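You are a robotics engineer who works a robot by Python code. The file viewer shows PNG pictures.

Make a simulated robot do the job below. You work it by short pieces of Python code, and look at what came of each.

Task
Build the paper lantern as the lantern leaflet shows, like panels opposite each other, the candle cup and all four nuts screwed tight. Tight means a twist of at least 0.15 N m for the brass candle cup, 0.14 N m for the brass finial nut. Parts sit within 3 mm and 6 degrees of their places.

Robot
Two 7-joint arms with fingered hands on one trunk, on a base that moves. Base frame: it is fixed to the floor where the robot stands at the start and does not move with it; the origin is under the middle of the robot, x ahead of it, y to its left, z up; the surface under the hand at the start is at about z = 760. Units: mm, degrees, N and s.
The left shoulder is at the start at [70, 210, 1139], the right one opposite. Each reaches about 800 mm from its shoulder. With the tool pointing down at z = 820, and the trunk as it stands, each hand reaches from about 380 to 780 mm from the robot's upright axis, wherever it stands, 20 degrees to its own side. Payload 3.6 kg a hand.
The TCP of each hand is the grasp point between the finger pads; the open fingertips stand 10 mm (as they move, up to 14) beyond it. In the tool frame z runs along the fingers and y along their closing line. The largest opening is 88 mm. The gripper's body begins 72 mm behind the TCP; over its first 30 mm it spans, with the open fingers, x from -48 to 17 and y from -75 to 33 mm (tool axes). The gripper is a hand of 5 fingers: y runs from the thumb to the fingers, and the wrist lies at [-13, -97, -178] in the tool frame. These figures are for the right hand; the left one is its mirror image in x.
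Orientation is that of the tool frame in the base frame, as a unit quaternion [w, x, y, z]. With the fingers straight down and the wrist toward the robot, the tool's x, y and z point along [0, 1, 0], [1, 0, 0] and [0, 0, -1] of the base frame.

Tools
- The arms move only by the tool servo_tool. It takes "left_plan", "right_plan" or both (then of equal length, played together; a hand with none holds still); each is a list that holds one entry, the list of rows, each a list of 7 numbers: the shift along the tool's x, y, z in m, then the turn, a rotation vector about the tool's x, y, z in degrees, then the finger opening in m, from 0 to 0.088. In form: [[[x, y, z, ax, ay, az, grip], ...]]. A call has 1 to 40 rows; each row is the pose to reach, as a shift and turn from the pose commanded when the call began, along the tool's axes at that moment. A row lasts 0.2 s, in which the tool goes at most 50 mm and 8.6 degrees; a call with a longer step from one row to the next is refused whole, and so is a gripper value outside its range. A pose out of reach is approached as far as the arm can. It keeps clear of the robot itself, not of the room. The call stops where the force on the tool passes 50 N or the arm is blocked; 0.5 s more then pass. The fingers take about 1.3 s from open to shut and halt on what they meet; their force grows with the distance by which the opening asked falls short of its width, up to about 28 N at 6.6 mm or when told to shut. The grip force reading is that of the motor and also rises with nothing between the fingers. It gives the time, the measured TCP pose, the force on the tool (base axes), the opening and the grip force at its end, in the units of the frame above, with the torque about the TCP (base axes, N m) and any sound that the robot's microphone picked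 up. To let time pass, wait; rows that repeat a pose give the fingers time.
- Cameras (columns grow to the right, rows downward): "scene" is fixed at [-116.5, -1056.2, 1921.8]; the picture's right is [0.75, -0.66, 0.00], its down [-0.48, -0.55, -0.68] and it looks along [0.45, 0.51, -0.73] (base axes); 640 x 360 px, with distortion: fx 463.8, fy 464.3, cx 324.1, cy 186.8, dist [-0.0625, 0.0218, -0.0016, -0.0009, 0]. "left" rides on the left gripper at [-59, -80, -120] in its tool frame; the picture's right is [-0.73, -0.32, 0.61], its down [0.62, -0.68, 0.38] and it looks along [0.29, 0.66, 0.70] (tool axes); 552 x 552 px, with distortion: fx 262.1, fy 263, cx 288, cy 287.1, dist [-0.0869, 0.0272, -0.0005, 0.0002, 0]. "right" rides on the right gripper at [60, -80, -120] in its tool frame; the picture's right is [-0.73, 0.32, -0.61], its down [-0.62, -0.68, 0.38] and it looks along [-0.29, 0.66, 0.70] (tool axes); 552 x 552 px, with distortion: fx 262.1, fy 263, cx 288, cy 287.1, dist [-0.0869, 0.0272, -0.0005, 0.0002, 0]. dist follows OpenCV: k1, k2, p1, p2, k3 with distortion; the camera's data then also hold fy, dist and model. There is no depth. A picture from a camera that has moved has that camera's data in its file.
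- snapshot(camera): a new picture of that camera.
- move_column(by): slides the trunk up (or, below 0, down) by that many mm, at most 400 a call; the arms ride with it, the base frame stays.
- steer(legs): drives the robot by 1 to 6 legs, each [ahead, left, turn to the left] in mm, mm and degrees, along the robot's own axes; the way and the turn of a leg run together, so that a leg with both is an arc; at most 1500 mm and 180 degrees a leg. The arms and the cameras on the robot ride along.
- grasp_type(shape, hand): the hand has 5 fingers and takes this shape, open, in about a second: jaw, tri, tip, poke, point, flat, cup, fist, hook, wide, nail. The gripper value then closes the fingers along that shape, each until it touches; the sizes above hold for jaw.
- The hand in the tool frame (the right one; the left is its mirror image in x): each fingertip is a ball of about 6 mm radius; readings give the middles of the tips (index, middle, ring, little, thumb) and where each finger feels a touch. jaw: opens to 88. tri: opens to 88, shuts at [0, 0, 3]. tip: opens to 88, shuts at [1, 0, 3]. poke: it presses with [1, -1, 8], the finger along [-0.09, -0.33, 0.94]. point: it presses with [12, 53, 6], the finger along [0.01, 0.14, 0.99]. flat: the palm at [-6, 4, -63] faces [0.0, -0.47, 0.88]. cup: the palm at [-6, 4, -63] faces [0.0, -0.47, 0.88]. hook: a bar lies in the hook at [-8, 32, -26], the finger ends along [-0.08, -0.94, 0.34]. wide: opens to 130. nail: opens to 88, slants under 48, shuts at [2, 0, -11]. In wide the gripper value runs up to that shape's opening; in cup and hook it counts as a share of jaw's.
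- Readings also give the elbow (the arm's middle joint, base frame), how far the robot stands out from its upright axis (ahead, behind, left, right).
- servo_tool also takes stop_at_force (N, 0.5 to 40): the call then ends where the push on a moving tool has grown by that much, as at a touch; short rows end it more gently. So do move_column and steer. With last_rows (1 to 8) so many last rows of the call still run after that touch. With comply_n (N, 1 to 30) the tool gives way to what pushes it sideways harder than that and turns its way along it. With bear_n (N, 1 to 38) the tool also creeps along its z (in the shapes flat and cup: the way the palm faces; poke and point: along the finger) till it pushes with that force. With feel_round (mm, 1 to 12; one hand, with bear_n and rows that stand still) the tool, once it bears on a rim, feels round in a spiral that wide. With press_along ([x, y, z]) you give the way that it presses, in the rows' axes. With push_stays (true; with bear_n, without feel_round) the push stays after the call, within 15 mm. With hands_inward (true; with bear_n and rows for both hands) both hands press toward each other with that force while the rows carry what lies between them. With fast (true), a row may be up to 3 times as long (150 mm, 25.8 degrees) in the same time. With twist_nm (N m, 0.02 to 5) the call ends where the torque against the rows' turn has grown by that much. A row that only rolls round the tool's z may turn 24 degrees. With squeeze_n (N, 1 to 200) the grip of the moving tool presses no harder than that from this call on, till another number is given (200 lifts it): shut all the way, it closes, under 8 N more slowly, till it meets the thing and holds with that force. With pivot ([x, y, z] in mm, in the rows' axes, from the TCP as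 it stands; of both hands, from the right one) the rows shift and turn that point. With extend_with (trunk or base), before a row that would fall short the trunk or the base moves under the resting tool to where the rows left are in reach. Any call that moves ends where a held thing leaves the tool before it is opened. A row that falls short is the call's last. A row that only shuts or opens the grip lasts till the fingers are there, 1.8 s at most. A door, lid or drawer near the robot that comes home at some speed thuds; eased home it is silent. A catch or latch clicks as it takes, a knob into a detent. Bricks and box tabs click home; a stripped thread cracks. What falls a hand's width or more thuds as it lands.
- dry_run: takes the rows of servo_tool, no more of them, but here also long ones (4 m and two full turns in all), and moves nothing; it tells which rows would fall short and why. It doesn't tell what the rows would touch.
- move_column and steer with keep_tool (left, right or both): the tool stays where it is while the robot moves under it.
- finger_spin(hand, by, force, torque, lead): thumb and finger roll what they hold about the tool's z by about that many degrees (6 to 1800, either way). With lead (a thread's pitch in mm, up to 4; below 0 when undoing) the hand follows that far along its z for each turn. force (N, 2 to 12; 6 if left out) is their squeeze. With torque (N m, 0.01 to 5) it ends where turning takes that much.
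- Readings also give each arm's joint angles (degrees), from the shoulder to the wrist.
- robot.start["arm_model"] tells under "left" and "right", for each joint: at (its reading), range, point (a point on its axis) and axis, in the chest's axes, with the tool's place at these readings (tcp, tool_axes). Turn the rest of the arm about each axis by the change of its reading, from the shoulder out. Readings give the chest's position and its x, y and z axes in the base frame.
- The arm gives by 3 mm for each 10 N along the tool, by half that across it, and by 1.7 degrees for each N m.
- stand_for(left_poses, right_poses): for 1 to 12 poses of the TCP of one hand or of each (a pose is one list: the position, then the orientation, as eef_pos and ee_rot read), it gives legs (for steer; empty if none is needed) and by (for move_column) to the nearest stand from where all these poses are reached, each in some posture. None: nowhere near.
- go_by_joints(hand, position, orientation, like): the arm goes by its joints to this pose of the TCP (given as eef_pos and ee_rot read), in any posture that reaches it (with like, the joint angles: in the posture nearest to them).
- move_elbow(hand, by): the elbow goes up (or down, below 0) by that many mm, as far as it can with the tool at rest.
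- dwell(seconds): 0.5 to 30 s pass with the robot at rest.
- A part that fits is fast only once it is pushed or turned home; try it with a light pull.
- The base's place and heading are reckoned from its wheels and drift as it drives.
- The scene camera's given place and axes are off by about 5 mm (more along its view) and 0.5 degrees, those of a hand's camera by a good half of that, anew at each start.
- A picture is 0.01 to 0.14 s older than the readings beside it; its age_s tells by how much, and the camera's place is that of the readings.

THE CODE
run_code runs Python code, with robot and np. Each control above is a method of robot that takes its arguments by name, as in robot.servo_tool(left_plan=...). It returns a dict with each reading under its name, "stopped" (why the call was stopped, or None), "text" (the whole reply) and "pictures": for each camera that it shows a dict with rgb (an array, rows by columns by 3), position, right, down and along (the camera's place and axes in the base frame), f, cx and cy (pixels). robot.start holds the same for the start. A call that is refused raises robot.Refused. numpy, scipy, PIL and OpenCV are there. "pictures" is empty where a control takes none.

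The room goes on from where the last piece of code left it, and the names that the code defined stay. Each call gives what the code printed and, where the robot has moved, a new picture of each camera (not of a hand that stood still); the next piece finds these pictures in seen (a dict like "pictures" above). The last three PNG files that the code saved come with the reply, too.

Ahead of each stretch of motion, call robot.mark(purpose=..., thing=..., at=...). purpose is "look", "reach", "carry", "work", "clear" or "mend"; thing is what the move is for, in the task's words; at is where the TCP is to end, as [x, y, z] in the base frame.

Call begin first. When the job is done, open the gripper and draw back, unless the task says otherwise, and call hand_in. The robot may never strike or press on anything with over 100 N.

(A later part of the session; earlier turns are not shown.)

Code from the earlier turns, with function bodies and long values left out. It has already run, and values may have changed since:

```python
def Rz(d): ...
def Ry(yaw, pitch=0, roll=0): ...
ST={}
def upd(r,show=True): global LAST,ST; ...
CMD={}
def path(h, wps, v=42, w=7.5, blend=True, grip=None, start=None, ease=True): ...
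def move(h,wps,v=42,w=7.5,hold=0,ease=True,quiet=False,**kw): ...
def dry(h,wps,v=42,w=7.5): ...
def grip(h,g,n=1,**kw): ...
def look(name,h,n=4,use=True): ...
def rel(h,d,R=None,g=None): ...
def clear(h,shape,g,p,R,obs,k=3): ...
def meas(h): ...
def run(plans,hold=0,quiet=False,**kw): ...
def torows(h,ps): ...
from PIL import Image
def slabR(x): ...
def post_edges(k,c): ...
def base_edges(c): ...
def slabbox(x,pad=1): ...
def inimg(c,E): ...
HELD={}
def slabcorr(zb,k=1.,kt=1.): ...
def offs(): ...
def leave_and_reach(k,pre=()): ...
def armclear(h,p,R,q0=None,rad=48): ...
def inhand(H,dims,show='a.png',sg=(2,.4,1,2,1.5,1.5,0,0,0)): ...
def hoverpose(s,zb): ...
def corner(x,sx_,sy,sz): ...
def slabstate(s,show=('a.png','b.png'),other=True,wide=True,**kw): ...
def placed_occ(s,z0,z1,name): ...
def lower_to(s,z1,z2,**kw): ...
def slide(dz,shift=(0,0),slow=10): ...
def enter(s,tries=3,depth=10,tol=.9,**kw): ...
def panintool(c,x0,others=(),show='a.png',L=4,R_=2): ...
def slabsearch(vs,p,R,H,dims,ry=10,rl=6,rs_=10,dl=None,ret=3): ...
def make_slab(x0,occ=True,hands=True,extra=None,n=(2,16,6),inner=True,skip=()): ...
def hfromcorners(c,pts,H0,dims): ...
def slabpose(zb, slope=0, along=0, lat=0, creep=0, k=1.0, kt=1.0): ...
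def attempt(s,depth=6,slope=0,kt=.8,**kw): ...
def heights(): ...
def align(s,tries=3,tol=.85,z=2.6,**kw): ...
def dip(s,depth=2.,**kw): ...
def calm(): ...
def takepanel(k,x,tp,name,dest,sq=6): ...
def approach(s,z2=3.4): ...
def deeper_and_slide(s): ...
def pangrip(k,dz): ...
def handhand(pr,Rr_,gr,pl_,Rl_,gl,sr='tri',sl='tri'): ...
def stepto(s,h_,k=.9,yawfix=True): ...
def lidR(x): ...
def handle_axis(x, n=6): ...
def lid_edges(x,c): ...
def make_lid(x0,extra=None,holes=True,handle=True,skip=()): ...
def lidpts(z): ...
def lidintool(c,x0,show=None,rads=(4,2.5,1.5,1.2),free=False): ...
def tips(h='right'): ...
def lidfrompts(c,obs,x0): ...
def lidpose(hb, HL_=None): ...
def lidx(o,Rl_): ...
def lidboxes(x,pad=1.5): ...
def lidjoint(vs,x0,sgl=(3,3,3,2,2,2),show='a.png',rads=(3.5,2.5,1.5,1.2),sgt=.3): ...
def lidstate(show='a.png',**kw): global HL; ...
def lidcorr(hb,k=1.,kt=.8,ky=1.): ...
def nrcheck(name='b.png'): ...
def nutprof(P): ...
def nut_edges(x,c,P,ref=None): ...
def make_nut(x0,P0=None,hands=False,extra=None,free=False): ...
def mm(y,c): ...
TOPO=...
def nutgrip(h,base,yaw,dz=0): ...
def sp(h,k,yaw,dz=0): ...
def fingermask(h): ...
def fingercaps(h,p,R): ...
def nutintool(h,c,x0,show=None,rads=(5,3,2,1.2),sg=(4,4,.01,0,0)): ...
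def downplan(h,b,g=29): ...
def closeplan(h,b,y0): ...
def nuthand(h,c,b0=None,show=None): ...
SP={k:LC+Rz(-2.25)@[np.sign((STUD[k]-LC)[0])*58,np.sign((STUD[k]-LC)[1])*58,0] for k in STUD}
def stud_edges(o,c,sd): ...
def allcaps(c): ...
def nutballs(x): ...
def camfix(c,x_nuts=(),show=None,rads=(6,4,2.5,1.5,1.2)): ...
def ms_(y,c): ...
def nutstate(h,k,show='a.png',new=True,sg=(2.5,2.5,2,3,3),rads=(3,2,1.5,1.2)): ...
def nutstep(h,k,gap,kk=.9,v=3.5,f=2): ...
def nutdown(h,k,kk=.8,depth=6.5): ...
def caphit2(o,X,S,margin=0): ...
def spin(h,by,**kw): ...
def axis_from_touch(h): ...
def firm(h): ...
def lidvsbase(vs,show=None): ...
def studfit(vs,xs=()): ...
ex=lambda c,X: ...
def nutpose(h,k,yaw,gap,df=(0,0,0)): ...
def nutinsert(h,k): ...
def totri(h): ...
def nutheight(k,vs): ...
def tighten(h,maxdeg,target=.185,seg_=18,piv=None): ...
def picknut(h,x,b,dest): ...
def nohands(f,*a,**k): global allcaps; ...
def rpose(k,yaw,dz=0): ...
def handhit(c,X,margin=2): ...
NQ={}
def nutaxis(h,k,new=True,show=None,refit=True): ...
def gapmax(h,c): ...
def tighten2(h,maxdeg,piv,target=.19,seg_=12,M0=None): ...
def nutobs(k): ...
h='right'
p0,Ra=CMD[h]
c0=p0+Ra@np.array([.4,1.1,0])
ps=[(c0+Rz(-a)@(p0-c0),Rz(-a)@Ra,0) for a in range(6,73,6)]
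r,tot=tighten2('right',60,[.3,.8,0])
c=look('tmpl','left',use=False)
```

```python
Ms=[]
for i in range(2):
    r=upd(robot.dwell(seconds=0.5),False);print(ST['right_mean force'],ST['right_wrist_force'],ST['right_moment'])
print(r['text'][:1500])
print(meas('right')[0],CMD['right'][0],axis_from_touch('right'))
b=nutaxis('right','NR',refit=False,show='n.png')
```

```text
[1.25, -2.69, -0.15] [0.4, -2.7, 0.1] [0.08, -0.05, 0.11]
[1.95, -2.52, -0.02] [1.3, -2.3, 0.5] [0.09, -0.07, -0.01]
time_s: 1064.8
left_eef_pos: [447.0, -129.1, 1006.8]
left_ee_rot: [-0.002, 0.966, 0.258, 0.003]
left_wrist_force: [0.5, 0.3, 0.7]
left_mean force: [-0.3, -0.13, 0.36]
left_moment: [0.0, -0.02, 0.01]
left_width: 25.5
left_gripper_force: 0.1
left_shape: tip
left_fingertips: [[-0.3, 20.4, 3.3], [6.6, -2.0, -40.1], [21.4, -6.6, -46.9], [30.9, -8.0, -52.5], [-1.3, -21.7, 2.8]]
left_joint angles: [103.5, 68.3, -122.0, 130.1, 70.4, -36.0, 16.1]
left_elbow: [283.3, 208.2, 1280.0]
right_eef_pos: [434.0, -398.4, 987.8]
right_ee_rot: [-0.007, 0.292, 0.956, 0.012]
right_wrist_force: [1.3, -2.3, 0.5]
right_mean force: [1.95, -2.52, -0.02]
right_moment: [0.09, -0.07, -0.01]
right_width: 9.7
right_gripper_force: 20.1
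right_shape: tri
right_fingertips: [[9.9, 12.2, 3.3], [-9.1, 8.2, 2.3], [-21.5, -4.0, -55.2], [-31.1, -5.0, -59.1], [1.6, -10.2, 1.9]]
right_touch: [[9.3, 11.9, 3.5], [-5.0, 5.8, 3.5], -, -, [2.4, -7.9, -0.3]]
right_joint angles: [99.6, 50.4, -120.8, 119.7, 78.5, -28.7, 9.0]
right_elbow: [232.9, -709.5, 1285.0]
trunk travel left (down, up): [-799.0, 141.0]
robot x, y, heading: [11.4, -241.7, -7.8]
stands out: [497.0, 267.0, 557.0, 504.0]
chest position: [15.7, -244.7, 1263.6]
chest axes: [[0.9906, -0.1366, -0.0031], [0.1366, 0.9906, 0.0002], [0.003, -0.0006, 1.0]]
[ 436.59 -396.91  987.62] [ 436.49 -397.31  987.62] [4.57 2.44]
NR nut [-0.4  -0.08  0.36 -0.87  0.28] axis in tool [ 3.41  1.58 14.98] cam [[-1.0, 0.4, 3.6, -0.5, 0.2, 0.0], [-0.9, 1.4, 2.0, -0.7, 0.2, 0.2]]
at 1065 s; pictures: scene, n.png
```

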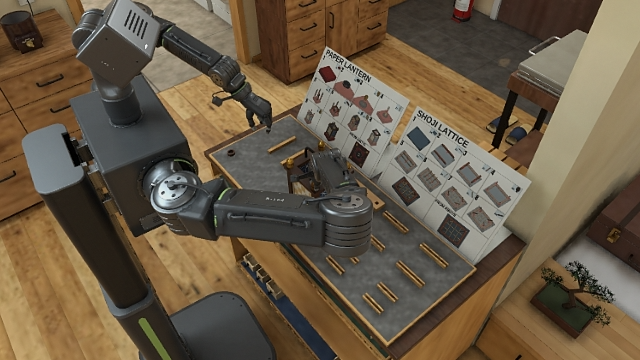

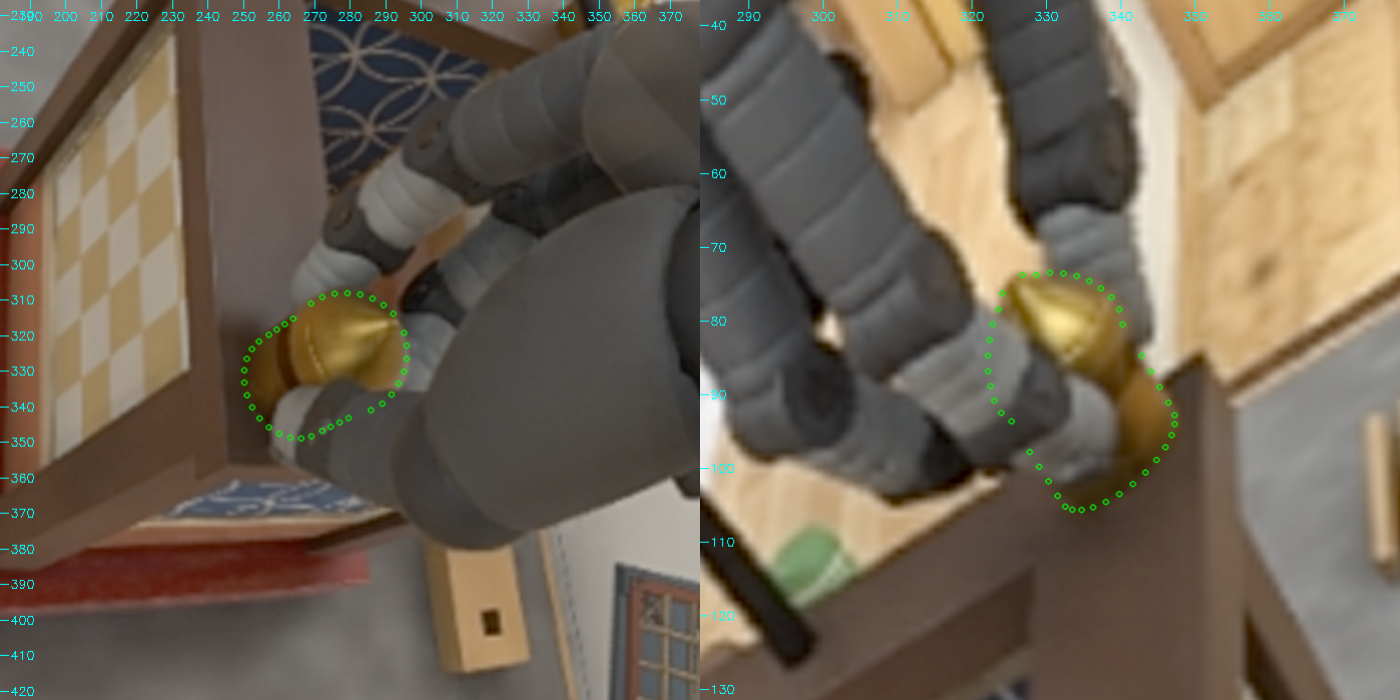

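```python
robot.mark(purpose='mend',thing='near right brass finial nut',at=CMD['right'][0].round(0).tolist())
r=grip('right',27,squeeze_n=200)
b=nutaxis('right','NR',refit=False,show='n.png')
print(tips('right'))
```

```text
t 1066.5 stopped: None {}
right pos [ 437.59 -395.61  987.72] dcmd [1.1 1.7 0.1] drot [-0.15  0.29 -0.14] F [0.9, -0.1, 0.2] M [-0.01, 0.01, -0.03] w 27.5 gf 0.0 
   q [99.6, 50.3, -120.8, 119.6, 78.6, -28.8, 8.9] elbow [234.3, -707.8, 1283.5]
  | left_mean force: [-0.12, 0.0, -0.07]
  | right_mean force: [0.77, -0.92, -0.71]
  | right joints allow a turn about the tool's z of: [0.0, 0.0]
NR nut [-0.4  -0.08  0.36 -0.87  0.28] axis in tool [ 0.49 -0.96 16.32] cam [[-0.8, -1.8, 3.5, 0.0, 0.1, 0.2], [-1.3, -1.1, 2.7, -0.0, 0.1, 0.3]]
[[  8.   18.8   3.4]
 [ -7.5  20.3   4.2]
 [ -0.3 -20.4   2.4]]
at 1066 s; pictures: scene, right, n.png
```

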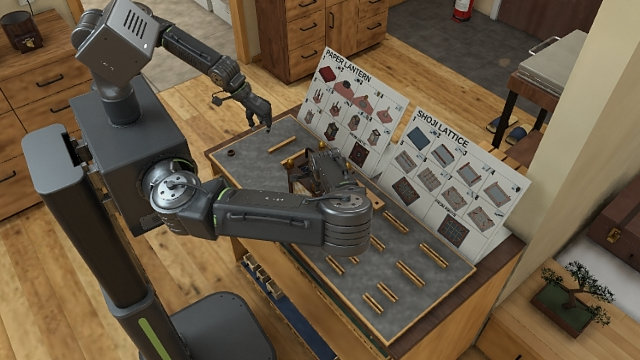

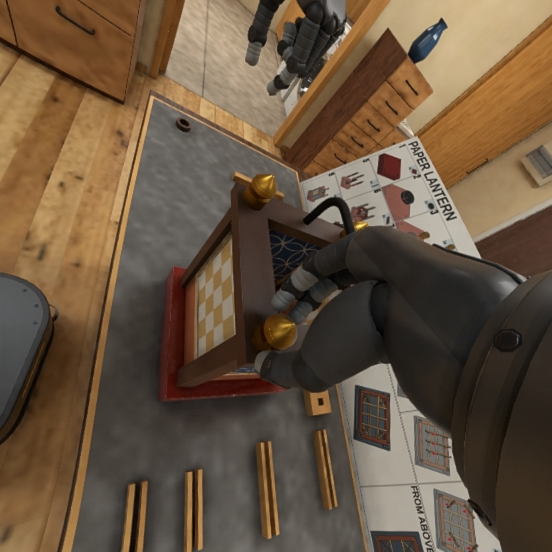

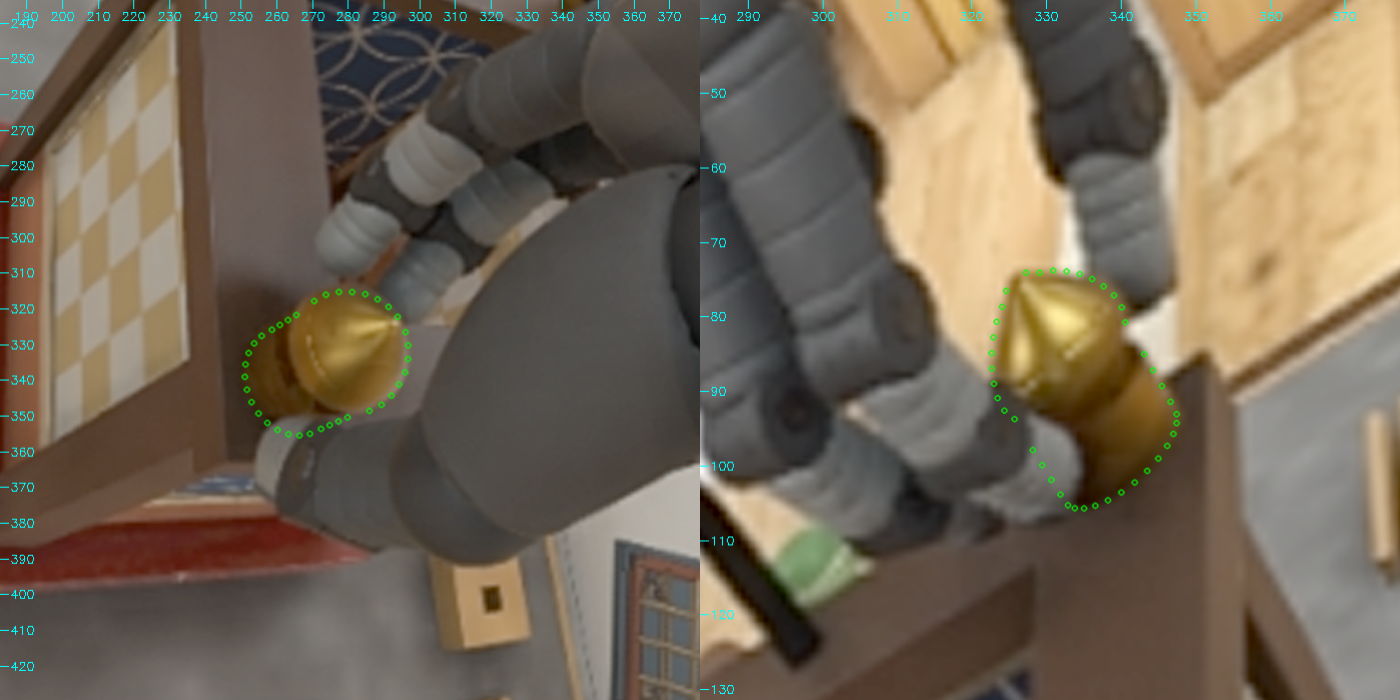

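```python
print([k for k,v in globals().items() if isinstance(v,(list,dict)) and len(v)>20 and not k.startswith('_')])
h='right';p0,Ra=CMD[h];c0=p0+Ra@np.r_[b[:2],0]
yaw=np.degrees(np.arctan2(Ra[1,1],Ra[0,1]));print('yaw',yaw,p0,c0)
pT=np.array([437.0,-395.3,985.0])
for yw in (122,130): dry(h,[(pT,Ry(yw),30)],w=7)
```

```text
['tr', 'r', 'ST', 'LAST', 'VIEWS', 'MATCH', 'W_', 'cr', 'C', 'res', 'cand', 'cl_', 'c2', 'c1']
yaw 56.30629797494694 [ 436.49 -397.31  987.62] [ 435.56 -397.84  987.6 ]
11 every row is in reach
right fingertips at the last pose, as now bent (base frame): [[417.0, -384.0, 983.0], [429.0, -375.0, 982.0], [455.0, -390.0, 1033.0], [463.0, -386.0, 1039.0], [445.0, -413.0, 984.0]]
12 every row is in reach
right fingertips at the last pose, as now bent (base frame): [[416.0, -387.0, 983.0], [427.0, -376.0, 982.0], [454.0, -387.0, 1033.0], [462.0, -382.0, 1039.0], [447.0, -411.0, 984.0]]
at 1066 s; pictures: scene
```

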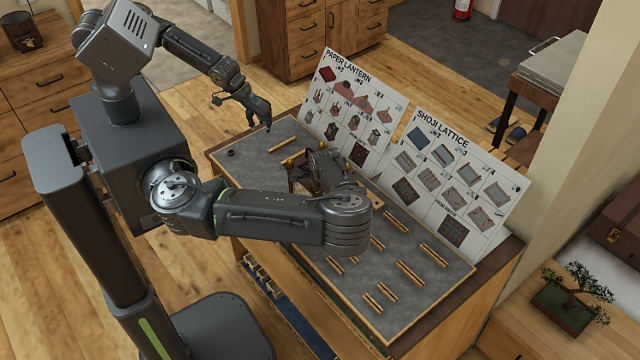

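```python
robot.mark(purpose='reach',thing='near right brass finial nut',at=[437,-396,988])
pT=np.array([436.7,-396.6,987.0])
r=move('right',[(p0*.8+pT*.2,Ry(66),32),(pT,Ry(112),32),(pT,Ry(122),28)],w=6,stop_at_force=3)
b=nutaxis('right','NR',refit=False,show='n.png')
print(tips('right'))
```

```text
t 1069.6 stopped: None {}
right pos [ 435.19 -395.52  988.42] dcmd [-1.51  1.08  1.42] drot [-0.17  0.18 -0.17] F [-0.1, 0.9, 0.4] M [0.0, 0.01, 0.02] w 29.1 gf 0.1 
   q [88.7, 38.3, -104.6, 94.3, 126.1, -67.9, -85.7] elbow [283.9, -661.1, 1246.6]
  | right joints allow a turn about the tool's z of: [50.0, -90.0]
NR nut [-0.4  -0.08  0.36 -0.87  0.28] axis in tool [ 0.53  0.11 16.04] cam [[0.0, 0.2, 2.6, -0.0, 0.1, 0.3], [-1.2, -1.3, 2.6, -0.0, 0.2, 0.2]]
[[  6.9  19.7   3.1]
 [ -7.1  19.3   3.4]
 [ -0.3 -20.4   2.4]]
at 1070 s; pictures: scene, right, n.png
```

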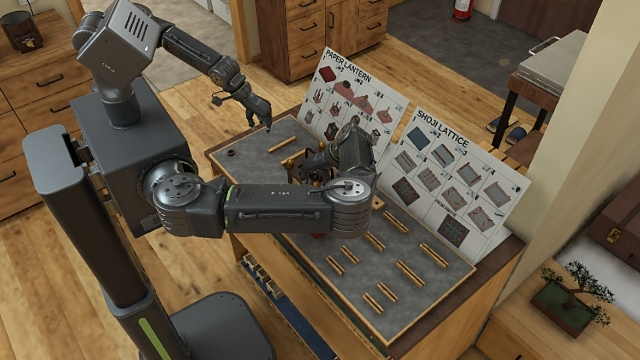

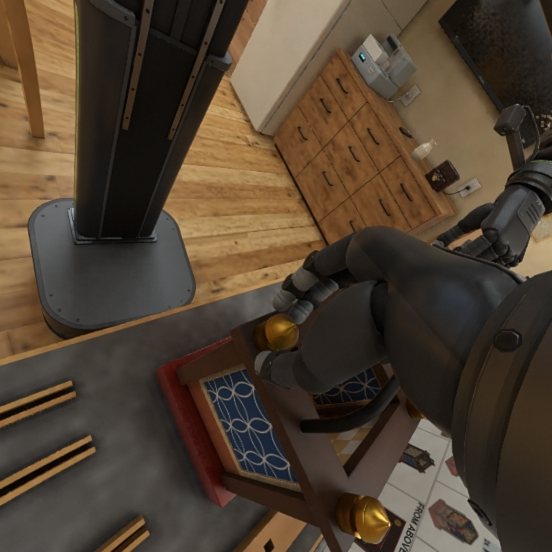

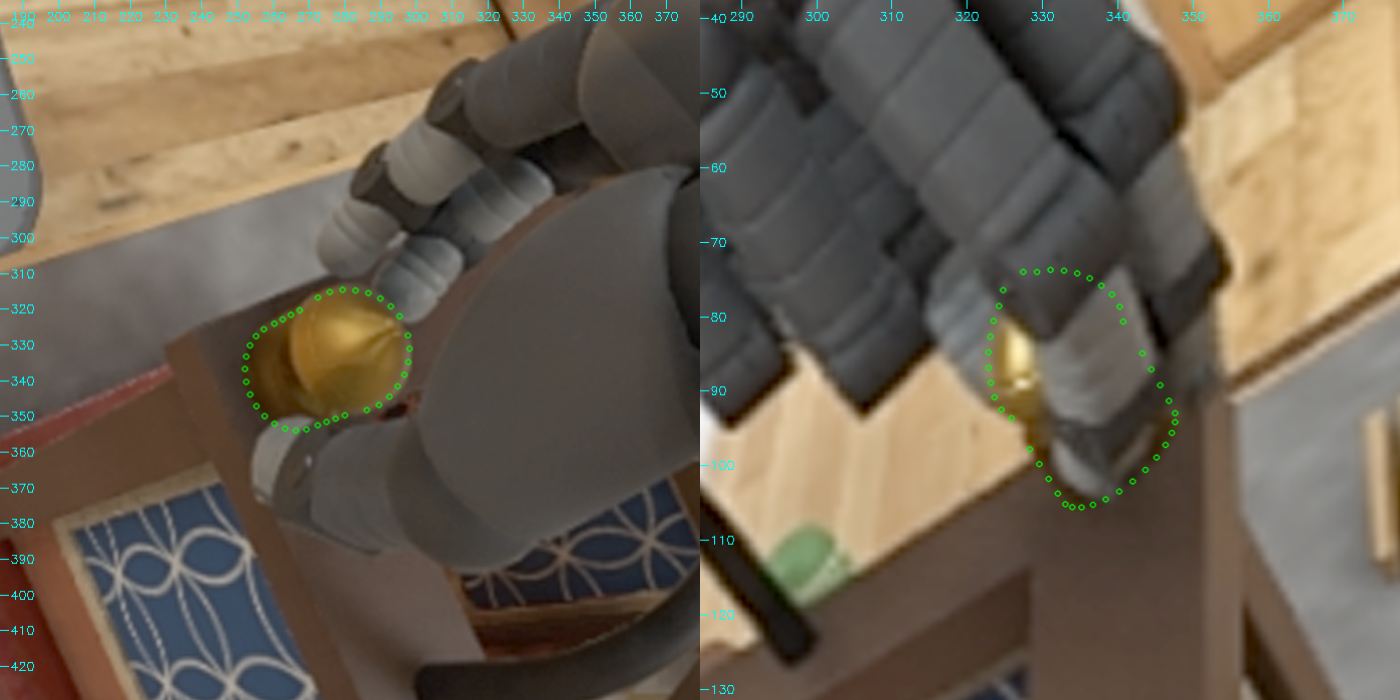

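```python
ok=firm('right');print(ok,tips('right'),ST['right_touch'])
if ok:
    robot.mark(purpose='work',thing='near right brass finial nut',at=meas('right')[0].round(0).tolist())
    r,tot=tighten2('right',36,[.4,.6,0],M0=0.);print(tot,tips('right'))
c=look('tmpl','left',use=False);Image.fromarray(c['rgb']).crop((200,0,460,200)).resize((1300,1000),Image.BICUBIC).save('l.png')
```

```text
t 1071.3 stopped: None {}
right pos [ 435.69 -395.61  986.62] dcmd [-1.01  0.99 -0.38] drot [-0.09  0.32 -0.17] F [0.4, -0.7, 0.0] M [0.03, 0.06, 0.03] w 16.2 gf 7.5 
   q [88.7, 38.3, -104.6, 94.2, 126.1, -67.9, -85.8] elbow [286.2, -664.1, 1242.2]
  | left_mean force: [-0.01, -0.09, 0.05]
  | right_mean force: [-0.07, 0.38, 0.08]
  | right_touch: [[5.5, 8.8, 2.9], [-5.8, 8.2, 3.1], -, -, [-0.4, -10.0, 0.5]]
  | right joints allow a turn about the tool's z of: [60.0, -90.0]
axis [0.26 0.14] [ 0.4 -0.7  0. ]
t 1072.1 stopped: None {}
right pos [ 435.69 -395.51  986.52] dcmd [-1.01  1.09 -0.48] drot [-0.2   0.29 -0.28] F [-1.0, 0.7, -0.3] M [0.12, 0.04, -0.01] w 12.4 gf 18.5 
   q [88.6, 38.3, -104.6, 94.2, 126.2, -67.9, -85.8] elbow [286.2, -664.1, 1242.2]
  | left_mean force: [0.09, 0.09, -0.23]
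  | right_mean force: [-0.72, -0.01, -0.07]
  | right_touch: [[4.5, 9.0, 2.4], [-5.6, 7.7, 5.0], -, -, [-0.3, -10.1, -0.2]]
  | right joints allow a turn about the tool's z of: [60.0, -90.0]
axis [ 0.56 -0.17] [-0.72, -0.01, -0.07] [0.12, 0.04, -0.01]
True [[  6.7  10.7   3.3]
 [ -7.8  11.3   3.3]
 [  0.5 -14.1   2.2]] [[4.5, 9.0, 2.4], [-5.6, 7.7, 5.0], None, None, [-0.3, -10.1, -0.2]]
t 1073.9 turned 11.7 asked +0.190 None F [-1.1, -0.5, -0.2] M [0.1, 0.08, 0.07] touch [[5.8, 8.5, 2.5], [-6.5, 8.4, 6.5], [-1.9, -10.5, -0.4]] gap 154 gf 20.3 {}
t 1075.6 turned 11.9 asked +0.120 None F [-2.1, 0.9, 0.7] M [0.14, 0.03, 0.16] touch [[5.7, 8.0, 3.3], [-4.5, 8.7, 6.3], [-1.7, -9.3, -0.2]] gap 158 gf 20.1 {}
t 1077.7 turned 11.6 asked +0.030 stopped in row 6 (right hand): the torque grew by the amount asked; the commanded pose is now the measured one F [-0.1, -0.9, 0.1] M [0.13, 0.02, 0.19] touch [[6.4, 7.4, 3.9], [-3.7, 9.6, 6.0], [-0.6, -9.7, 0.0]] gap 151 gf 19.9 {}
35.57531828547644 [[  6.9  10.    3.1]
 [ -6.9  10.4   2.6]
 [ -1.1 -13.5   1.3]]
at 1078 s; pictures: scene, right, l.png
```

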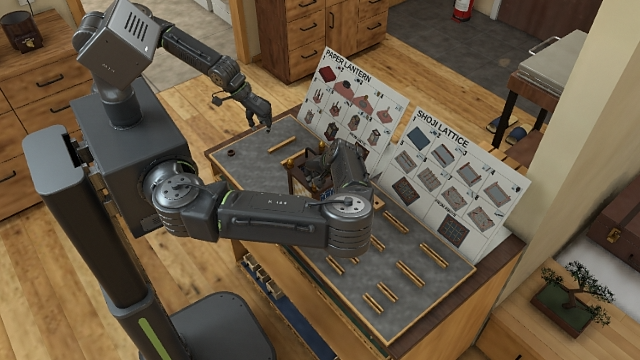

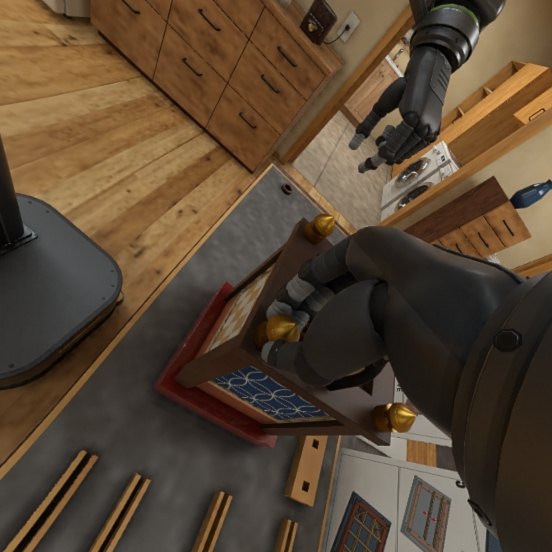

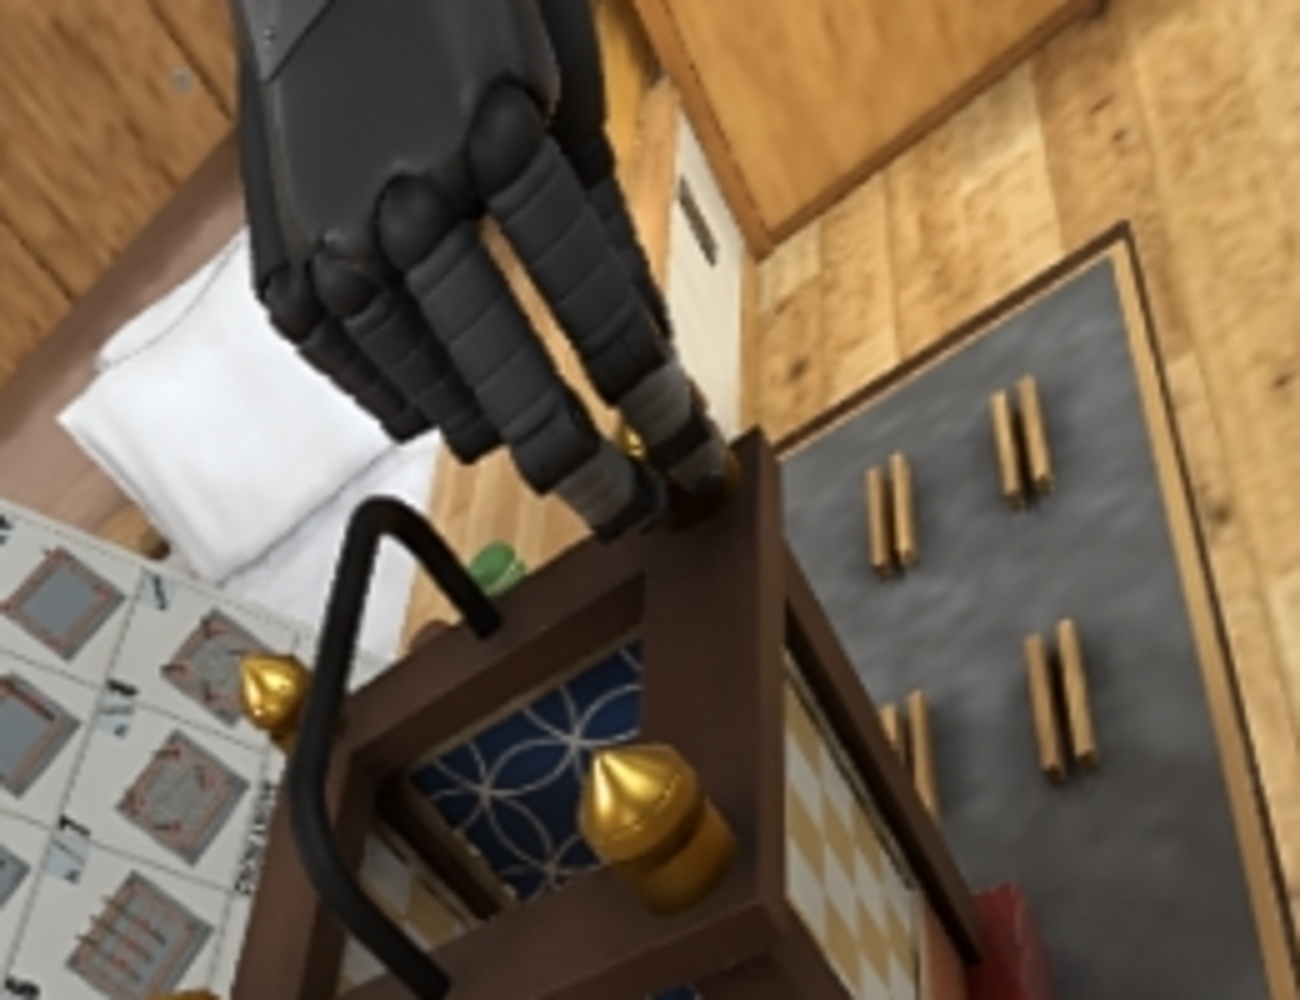

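```python
r=robot.snapshot(camera='scene');print({k:v for k,v in r.items() if k not in('pictures','text')});print(r['text'][:600])
def Mavg(h,n=3):
    o=[]
    for i in range(n):
        r=upd(robot.dwell(seconds=0.5),False);o.append(ST[h+'_moment'][2]);print(ST['time_s'],ST[h+'_mean force'],ST[h+'_moment'],[t for t in ST[h+'_touch'] if t])
        if np.linalg.norm(ST[h+'_mean force'][:2])>3: break
    return np.mean(o)
if 'right_moment' not in r: print(Mavg('right',2))
else: print([robot.snapshot(camera='scene')['right_moment'] for i in range(6)])
```

```text
{'stopped': None, 'taken': ''}
taken
1078.2 [-0.61, -0.73, -0.12] [0.1, 0.03, 0.22] [[5.8, 8.3, 2.9], [-3.9, 8.2, 6.0], [-1.3, -10.2, 0.2]]
1078.7 [-0.13, -1.07, -0.31] [0.13, 0.02, 0.15] [[6.3, 7.8, 3.3], [-4.3, 8.9, 6.4], [-0.7, -9.8, -0.4]]
0.185
at 1079 s; pictures: scene
```

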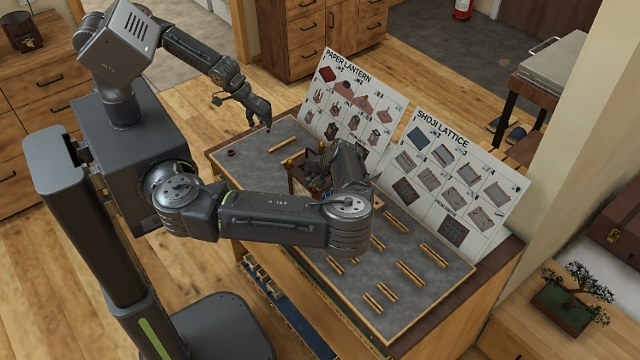

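```python
NQ['NL']=np.array([-.6,-.7,.35,0,0])
h='right'
p0=meas(h)[0];pN,RN=rpose('NL',134,28)
wps=[(np.r_[p0[:2],1000],CMD[h][1],32),(np.r_[p0[:2]+[0,6],1017],Ry(92),32),(pN+[0,-15,3],Ry(128),32),(pN,RN,32)]
dry(h,wps+[(rpose('NL',134,0)[0],RN,27),(rpose('NL',80,0)[0],Ry(80),27)],v=30,w=7)
for ps in path(h,wps,v=30,w=7): 
    print(ps[0].round(0),clear(h,'tri',32,ps[0],ps[1],nutobs('NR'),2))
print(meas('left')[0],pN)
```

```text
18 every row is in reach
right fingertips at the last pose, as now bent (base frame): [[435.0, -269.0, 984.0], [449.0, -271.0, 984.0], [459.0, -288.0, 1042.0], [469.0, -290.0, 1046.0], [438.0, -293.0, 985.0]]
[ 434. -395. 1000.] [(14.0, 'bar', 'f3'), (16.6, 'legR', 'f3')]
[ 435. -386. 1017.] [(28.2, 'bar', 'f3'), (34.4, 'legR', 'f3')]
[ 436. -369. 1017.] [(29.5, 'bar', 'f3'), (42.3, 'legR', 'thumb')]
[ 437. -351. 1017.] [(31.2, 'bar', 'f3'), (33.6, 'nNL', 'f1')]
[ 438. -334. 1018.] [(18.3, 'nNL', 'f1'), (33.1, 'bar', 'f3')]
[ 439. -317. 1018.] [(6.1, 'nNL', 'f1'), (32.6, 'bar', 'thumb')]
[ 440. -300. 1018.] [(4.9, 'nNL', 'f1'), (29.8, 'bar', 'thumb')]
[ 441. -286. 1017.] [(4.0, 'nNL', 'f1'), (28.0, 'bar', 'thumb')]
[ 441. -279. 1015.] [(6.3, 'nNL', 'thumb'), (27.1, 'bar', 'thumb')]
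[ 448.82 -124.88 1007.45] [ 440.67 -278.75 1015.1 ]
at 1079 s; pictures: scene
```

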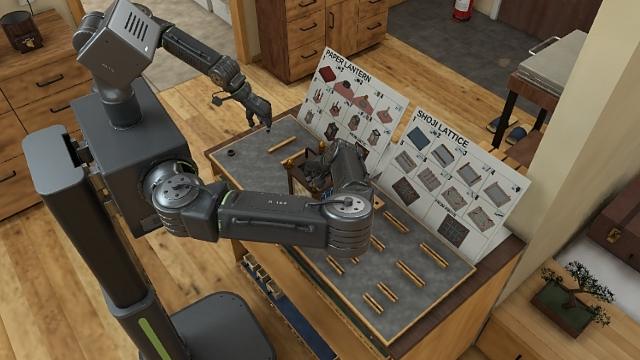

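```python
pl,Rl=meas('left')
for k,ys in(('NL',(134,110,80)),('FL',(120,95,50))):
    for y in ys: print(k,y,handhand(*rpose(k,y,0),30,pl,Rl,28,'tri','tip'))
robot.mark(purpose='clear',thing='near right brass finial nut',at=[int(p0[0]),int(p0[1]),1020])
r=grip('right',32,squeeze_n=200,quiet=True)
robot.mark(purpose='reach',thing='near left brass finial nut',at=pN.round(0).tolist())
p0=meas(h)[0]
wps=[(np.r_[p0[:2],1003],CMD[h][1],32),(np.r_[p0[:2]+[0,7],1021],Ry(92),32),(pN+[0,-14,7],Ry(128),32),(pN,RN,32)]
r=move(h,wps,v=30,w=7,stop_at_force=None) if False else move(h,wps,v=28,w=7)
b=nutaxis('right','NL',refit=True,show='n.png')
print(nutheight('NR',HELD['vs']))
```

```text
NL 134 (np.float64(60.8), 'f3', 'f0')
NL 110 (np.float64(68.0), 'palm', 'f0')
NL 80 (np.float64(66.5), 'f1', 'f0')
FL 120 (np.float64(98.6), 'f0', 'f0')
FL 95 (np.float64(101.6), 'f0', 'f0')
FL 50 (np.float64(123.4), 'f0', 'f0')
t 1083.1 stopped: None {}
right pos [ 442.6  -279.6  1012.13] dcmd [ 1.94 -0.85 -2.97] drot [-0.25  0.01 -0.17] F [-1.4, -0.4, -0.3] M [-0.02, -0.03, -0.01] w 32.3 gf 0.1 
   q [88.1, 18.4, -100.1, 84.7, 126.6, -72.5, -84.5] elbow [341.4, -569.2, 1246.9]
  | right joints allow a turn about the tool's z of: [60.0, -40.0]
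NL nut [-0.68 -0.47  0.58 -0.42 -0.71] axis in tool [ 2.73  1.58 42.23] cam [[-0.6, -0.5, 3.6, 0.2, 0.1, -0.0], [-0.4, -1.5, -0.6, -0.3, -0.0, 0.1]]
[-0.35  0.1   0.71  0.18 -0.51]
at 1083 s; pictures: scene, right, n.png
```

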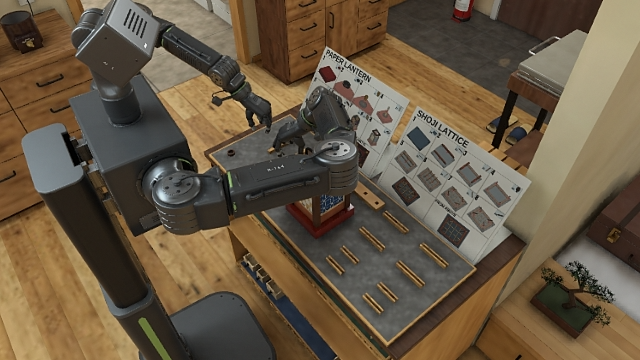

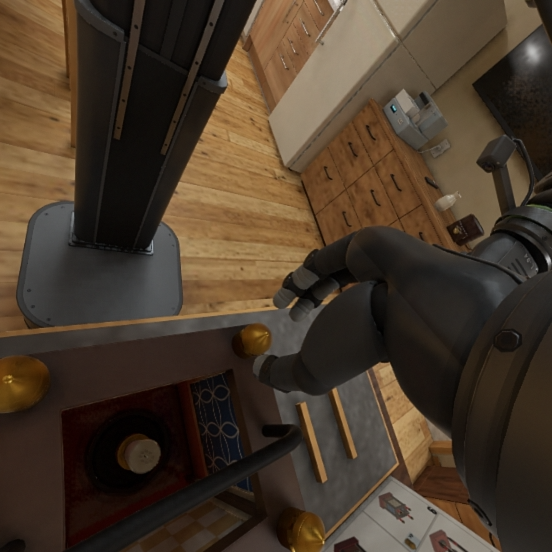

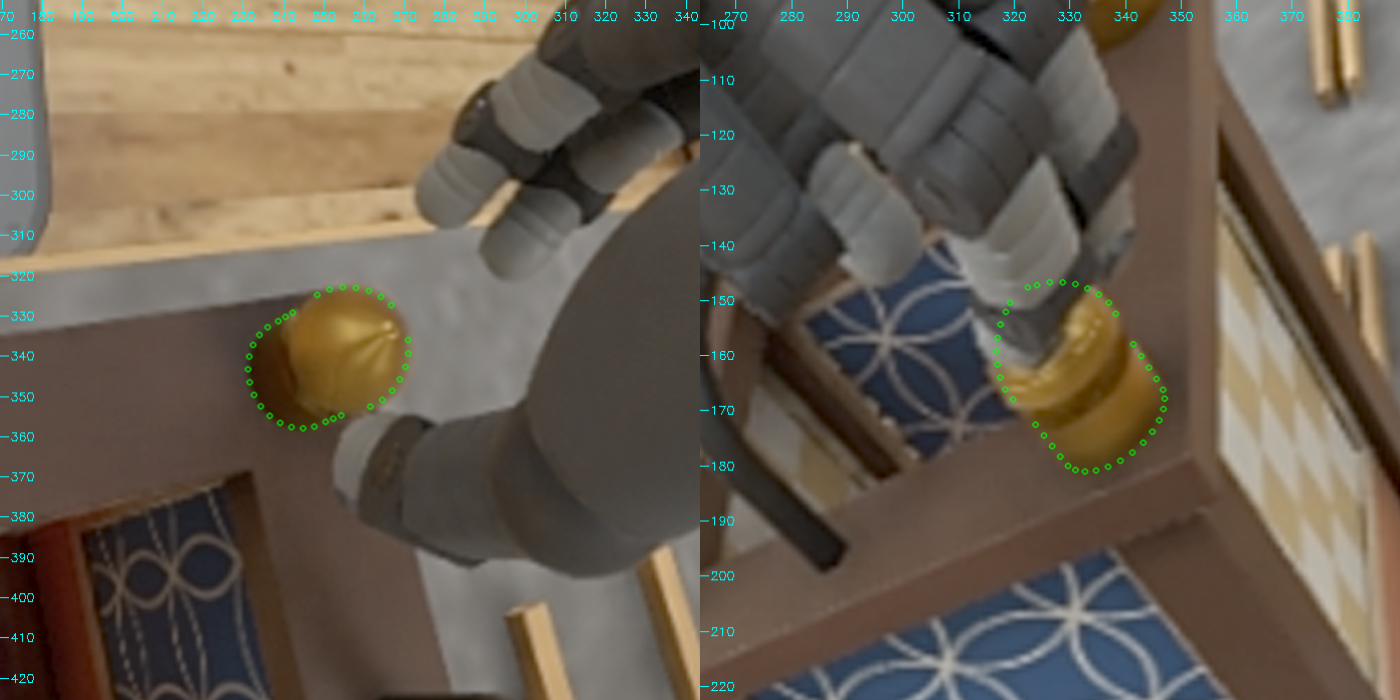

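```python
d=CMD['right'][1]@(b-np.array([.4,0,15.8]));print(d)
robot.mark(purpose='reach',thing='near left brass finial nut',at=(meas('right')[0]+d).round(0).tolist())
r=move('right',[rel('right',d*[1,1,.4],g=28),rel('right',d,g=27)],v=8,stop_at_force=3)
b=nutaxis('right','NL',refit=False,show='n.png')
print(tips('right'))
```

```text
[ -2.77  -0.48 -26.43]
t 1084.8 stopped: None {}
right pos [ 439.6  -278.7   988.43] dcmd [ 1.71  0.53 -0.24] drot [-0.25  0.01 -0.17] F [-0.3, -0.1, -0.9] M [0.0, 0.02, -0.01] w 26.9 gf 0.2 
   q [85.2, 18.1, -100.8, 84.0, 124.4, -71.0, -85.6] elbow [336.5, -570.8, 1234.6]
  | right joints allow a turn about the tool's z of: [50.0, -50.0]
NL nut [-0.68 -0.47  0.58 -0.42 -0.71] axis in tool [ 1.16 -0.01 16.43] cam [[-1.0, -1.3, 1.9, -0.0, 0.2, 0.2], [-0.3, -1.3, -0.7, -0.1, -0.2, 0.2]]
[[  6.4  18.9   3.5]
 [ -6.8  18.7   2.8]
 [  0.3 -19.6   1.6]]
at 1085 s; pictures: scene, right, n.png
```

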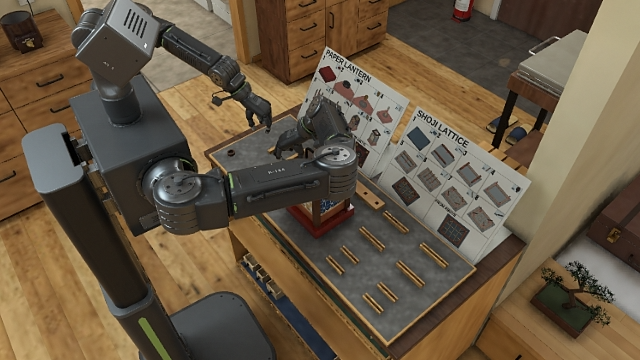

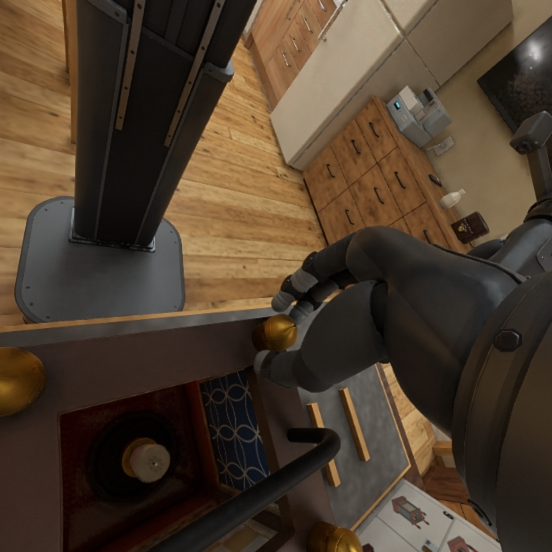

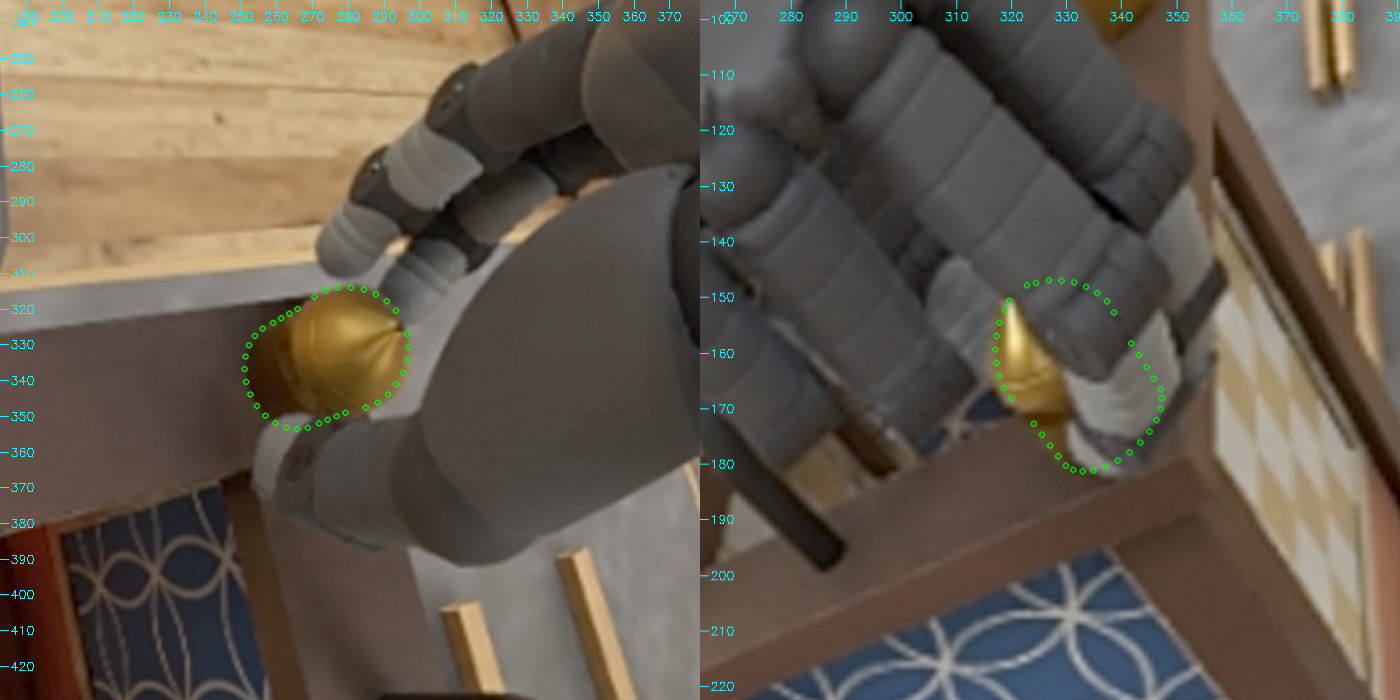

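```python
d=CMD['right'][1]@(b-np.array([.4,0,16]))
r=run({'right':[rel('right',d,g=23)]},quiet=True)
ok=firm('right');print(ok,tips('right'),ST['right_touch'])
b=nutaxis('right','NL',refit=False)
if ok and abs(b[0]-.4)<1.3 and abs(b[1]-.3)<1.5:
    robot.mark(purpose='work',thing='near left brass finial nut',at=meas('right')[0].round(0).tolist())
    r,tot=tighten2('right',48,[b[0]*.5+.2,b[1]*.5+.3,0],M0=0.);print(tot,tips('right'),ST['right_joint angles'])
    b=nutaxis('right','NL',refit=False,show='n.png')
```

```text
t 1087.1 stopped: None {}
right pos [ 439.   -278.81  988.63] dcmd [1.64 0.97 0.39] drot [-0.14  0.06 -0.06] F [0.2, -0.8, 0.3] M [0.01, 0.04, -0.01] w 12.6 gf 5.7 
   q [85.2, 18.2, -100.8, 84.2, 124.4, -70.9, -85.5] elbow [336.5, -570.8, 1234.6]
  | left_mean force: [0.06, -0.23, 0.01]
  | right_mean force: [-0.1, 0.11, 0.02]
  | right_touch: [[5.2, 7.9, 1.8], [-5.0, 8.1, 4.0], -, -, [0.3, -10.6, 0.8]]
  | right joints allow a turn about the tool's z of: [50.0, -50.0]
axis [-0.07 -0.6 ] [ 0.2 -0.8  0.3]
t 1087.8 stopped: None {}
right pos [ 438.8  -278.81  988.63] dcmd [1.44 0.96 0.39] drot [-0.19  0.16 -0.06] F [0.6, -0.2, 0.1] M [0.1, 0.05, 0.02] w 10.1 gf 15.1 
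   q [85.2, 18.2, -100.7, 84.2, 124.4, -70.9, -85.6] elbow [336.5, -570.8, 1234.6]
  | left_mean force: [0.05, -0.05, -0.24]
  | right_mean force: [0.01, -0.24, 0.07]
  | right_touch: [[5.1, 7.9, 1.6], [-5.4, 8.0, 5.9], -, -, [0.0, -10.9, 0.6]]
  | right joints allow a turn about the tool's z of: [50.0, -50.0]
axis [-0.22 -0.7 ] [0.01, -0.24, 0.07] [0.1, 0.05, 0.02]
True [[  6.8   9.4   2.9]
 [ -8.9   9.6   3.9]
 [ -0.6 -14.2   3. ]] [[5.1, 7.9, 1.6], [-5.4, 8.0, 5.9], None, None, [0.0, -10.9, 0.6]]
NL nut [-0.68 -0.47  0.58 -0.42 -0.71] axis in tool [ 0.61 -0.47 16.24] cam [[-0.9, -1.0, 2.0, -0.2, 0.1, 0.1], [-0.3, -1.4, -0.8, -0.2, -0.2, 0.2]]
t 1090.2 turned 12.1 asked +0.190 stopped in row 6 (right hand): the force on the tool changed by as much as was asked; the commanded pose now lies on the row's line, as far along as the tool got F [2.1, 2.6, 0.7] M [0.13, 0.02, 0.0] touch [[8.5, 7.9, 2.0], [-3.1, 8.6, 7.5], [-0.3, -10.0, -0.1]] gap 147 gf 19.8 {}
12.108422662995736 [[  9.    8.4   2.7]
 [ -6.4  11.7   4. ]
 [  0.  -13.    3.3]] [86.5, 22.2, -102.2, 89.8, 123.4, -62.0, -74.7]
NL nut [-0.68 -0.47  0.58 -0.42 -0.71] axis in tool [ 1.89 -0.12 15.52] cam [[-0.9, 0.2, 3.8, 0.0, -0.2, 0.3], [-1.2, -2.3, -0.1, -0.3, -0.3, 0.2]]
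at 1090 s; pictures: scene, right, n.png
```

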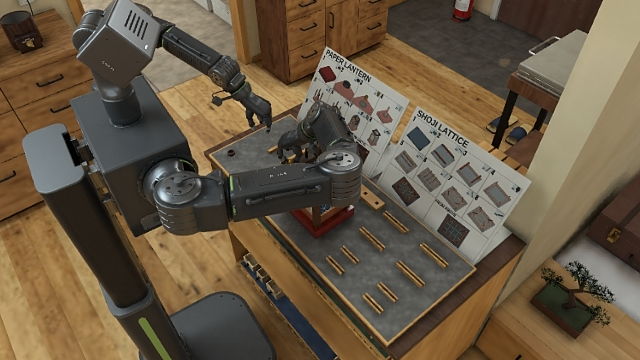

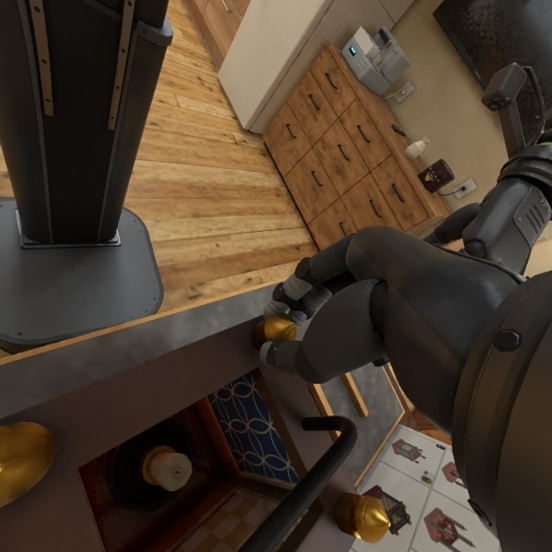

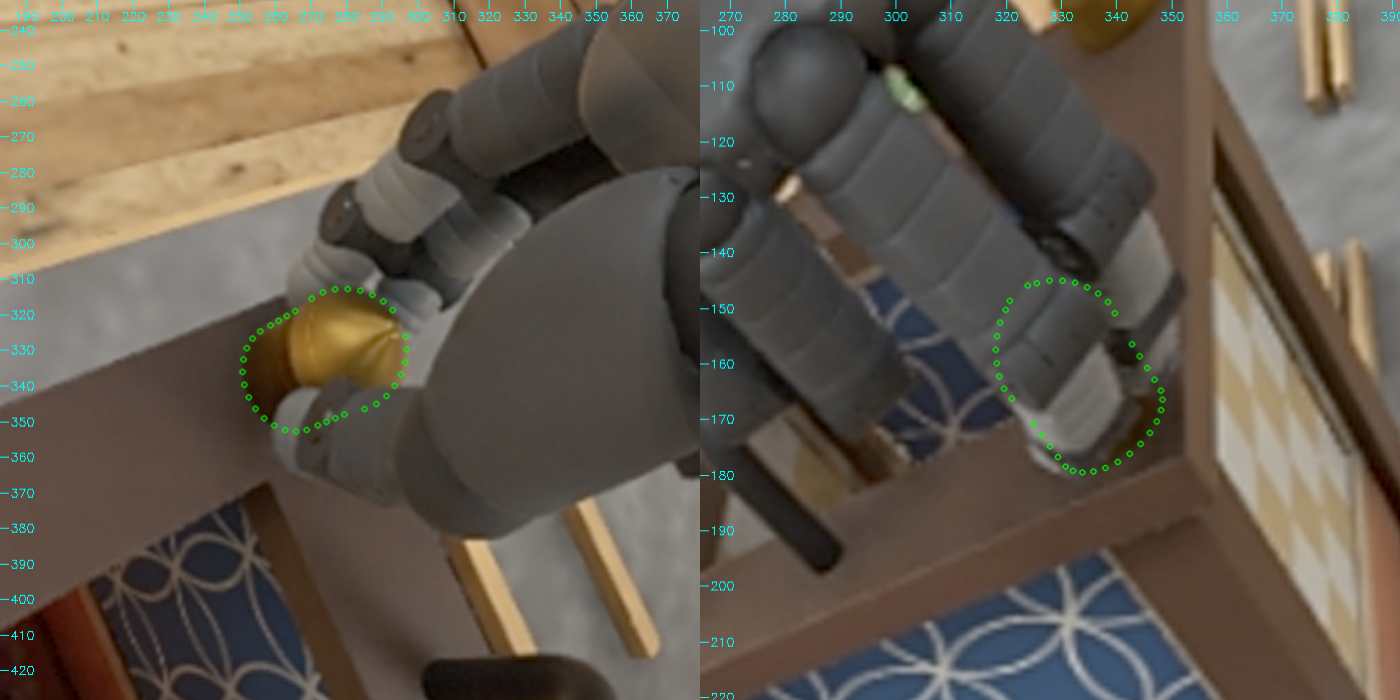

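```python
print(meas('right')[0],CMD['right'][0],ST['right_mean force'],ST['right_wrist_force'],ST['chest position'])
print(r['text'][-1500:])
```

```text
[ 439.5  -279.31  987.73] [ 439.5  -279.31  987.73] [0.01, -0.24, 0.07] [2.1, 2.6, 0.7] [16.6, -241.1, 1260.9]
time_s: 1090.2
left_eef_pos: [448.0, -126.5, 1006.9]
left_ee_rot: [-0.001, 0.966, 0.258, 0.003]
left_wrist_force: [-0.5, -0.9, -0.8]
left_moment: [0.0, 0.0, 0.01]
left_width: 25.5
left_gripper_force: 0.0
left_shape: tip
left_fingertips: [[-0.3, 20.4, 3.3], [6.6, -2.0, -40.1], [21.4, -6.6, -46.9], [30.9, -8.0, -52.5], [-1.3, -21.7, 2.8]]
left_joint angles: [102.9, 68.6, -120.7, 130.3, 70.7, -36.7, 15.8]
left_elbow: [283.8, 211.7, 1277.6]
right_eef_pos: [437.2, -280.8, 987.9]
right_ee_rot: [-0.001, -0.273, 0.962, 0.001]
right_wrist_force: [2.1, 2.6, 0.7]
right_moment: [0.13, 0.02, 0.0]
right_width: 7.7
right_gripper_force: 19.8
right_shape: tri
right_fingertips: [[9.0, 8.4, 2.7], [-6.4, 11.7, 4.0], [-21.3, -3.9, -55.2], [-30.9, -5.0, -59.1], [0.0, -13.0, 3.3]]
right_touch: [[8.5, 7.9, 2.0], [-3.1, 8.6, 7.5], -, -, [-0.3, -10.0, -0.1]]
right_joint angles: [86.5, 22.2, -102.2, 89.8, 123.4, -62.0, -74.7]
right_elbow: [331.2, -593.0, 1237.3]
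right joints allow a turn about the tool's z of: [40.0, -60.0]
trunk travel left (down, up): [-797.0, 143.0]
robot x, y, heading: [11.5, -241.7, -7.8]
stands out: [560.0, 267.0, 559.0, 367.0]
chest position: [16.6, -241.1, 1260.9]
chest axes: [[0.9906, -0.1366, -0.0035], [0.1366, 0.9906, -0.0014], [0.0036, 0.0009, 1.0]]
stopped in row 6 (right hand): the force on the tool changed by as much as was asked; the commanded pose now lies on the row's line, as far along as the tool got
at 1090 s; pictures: none, as the robot has not moved
```

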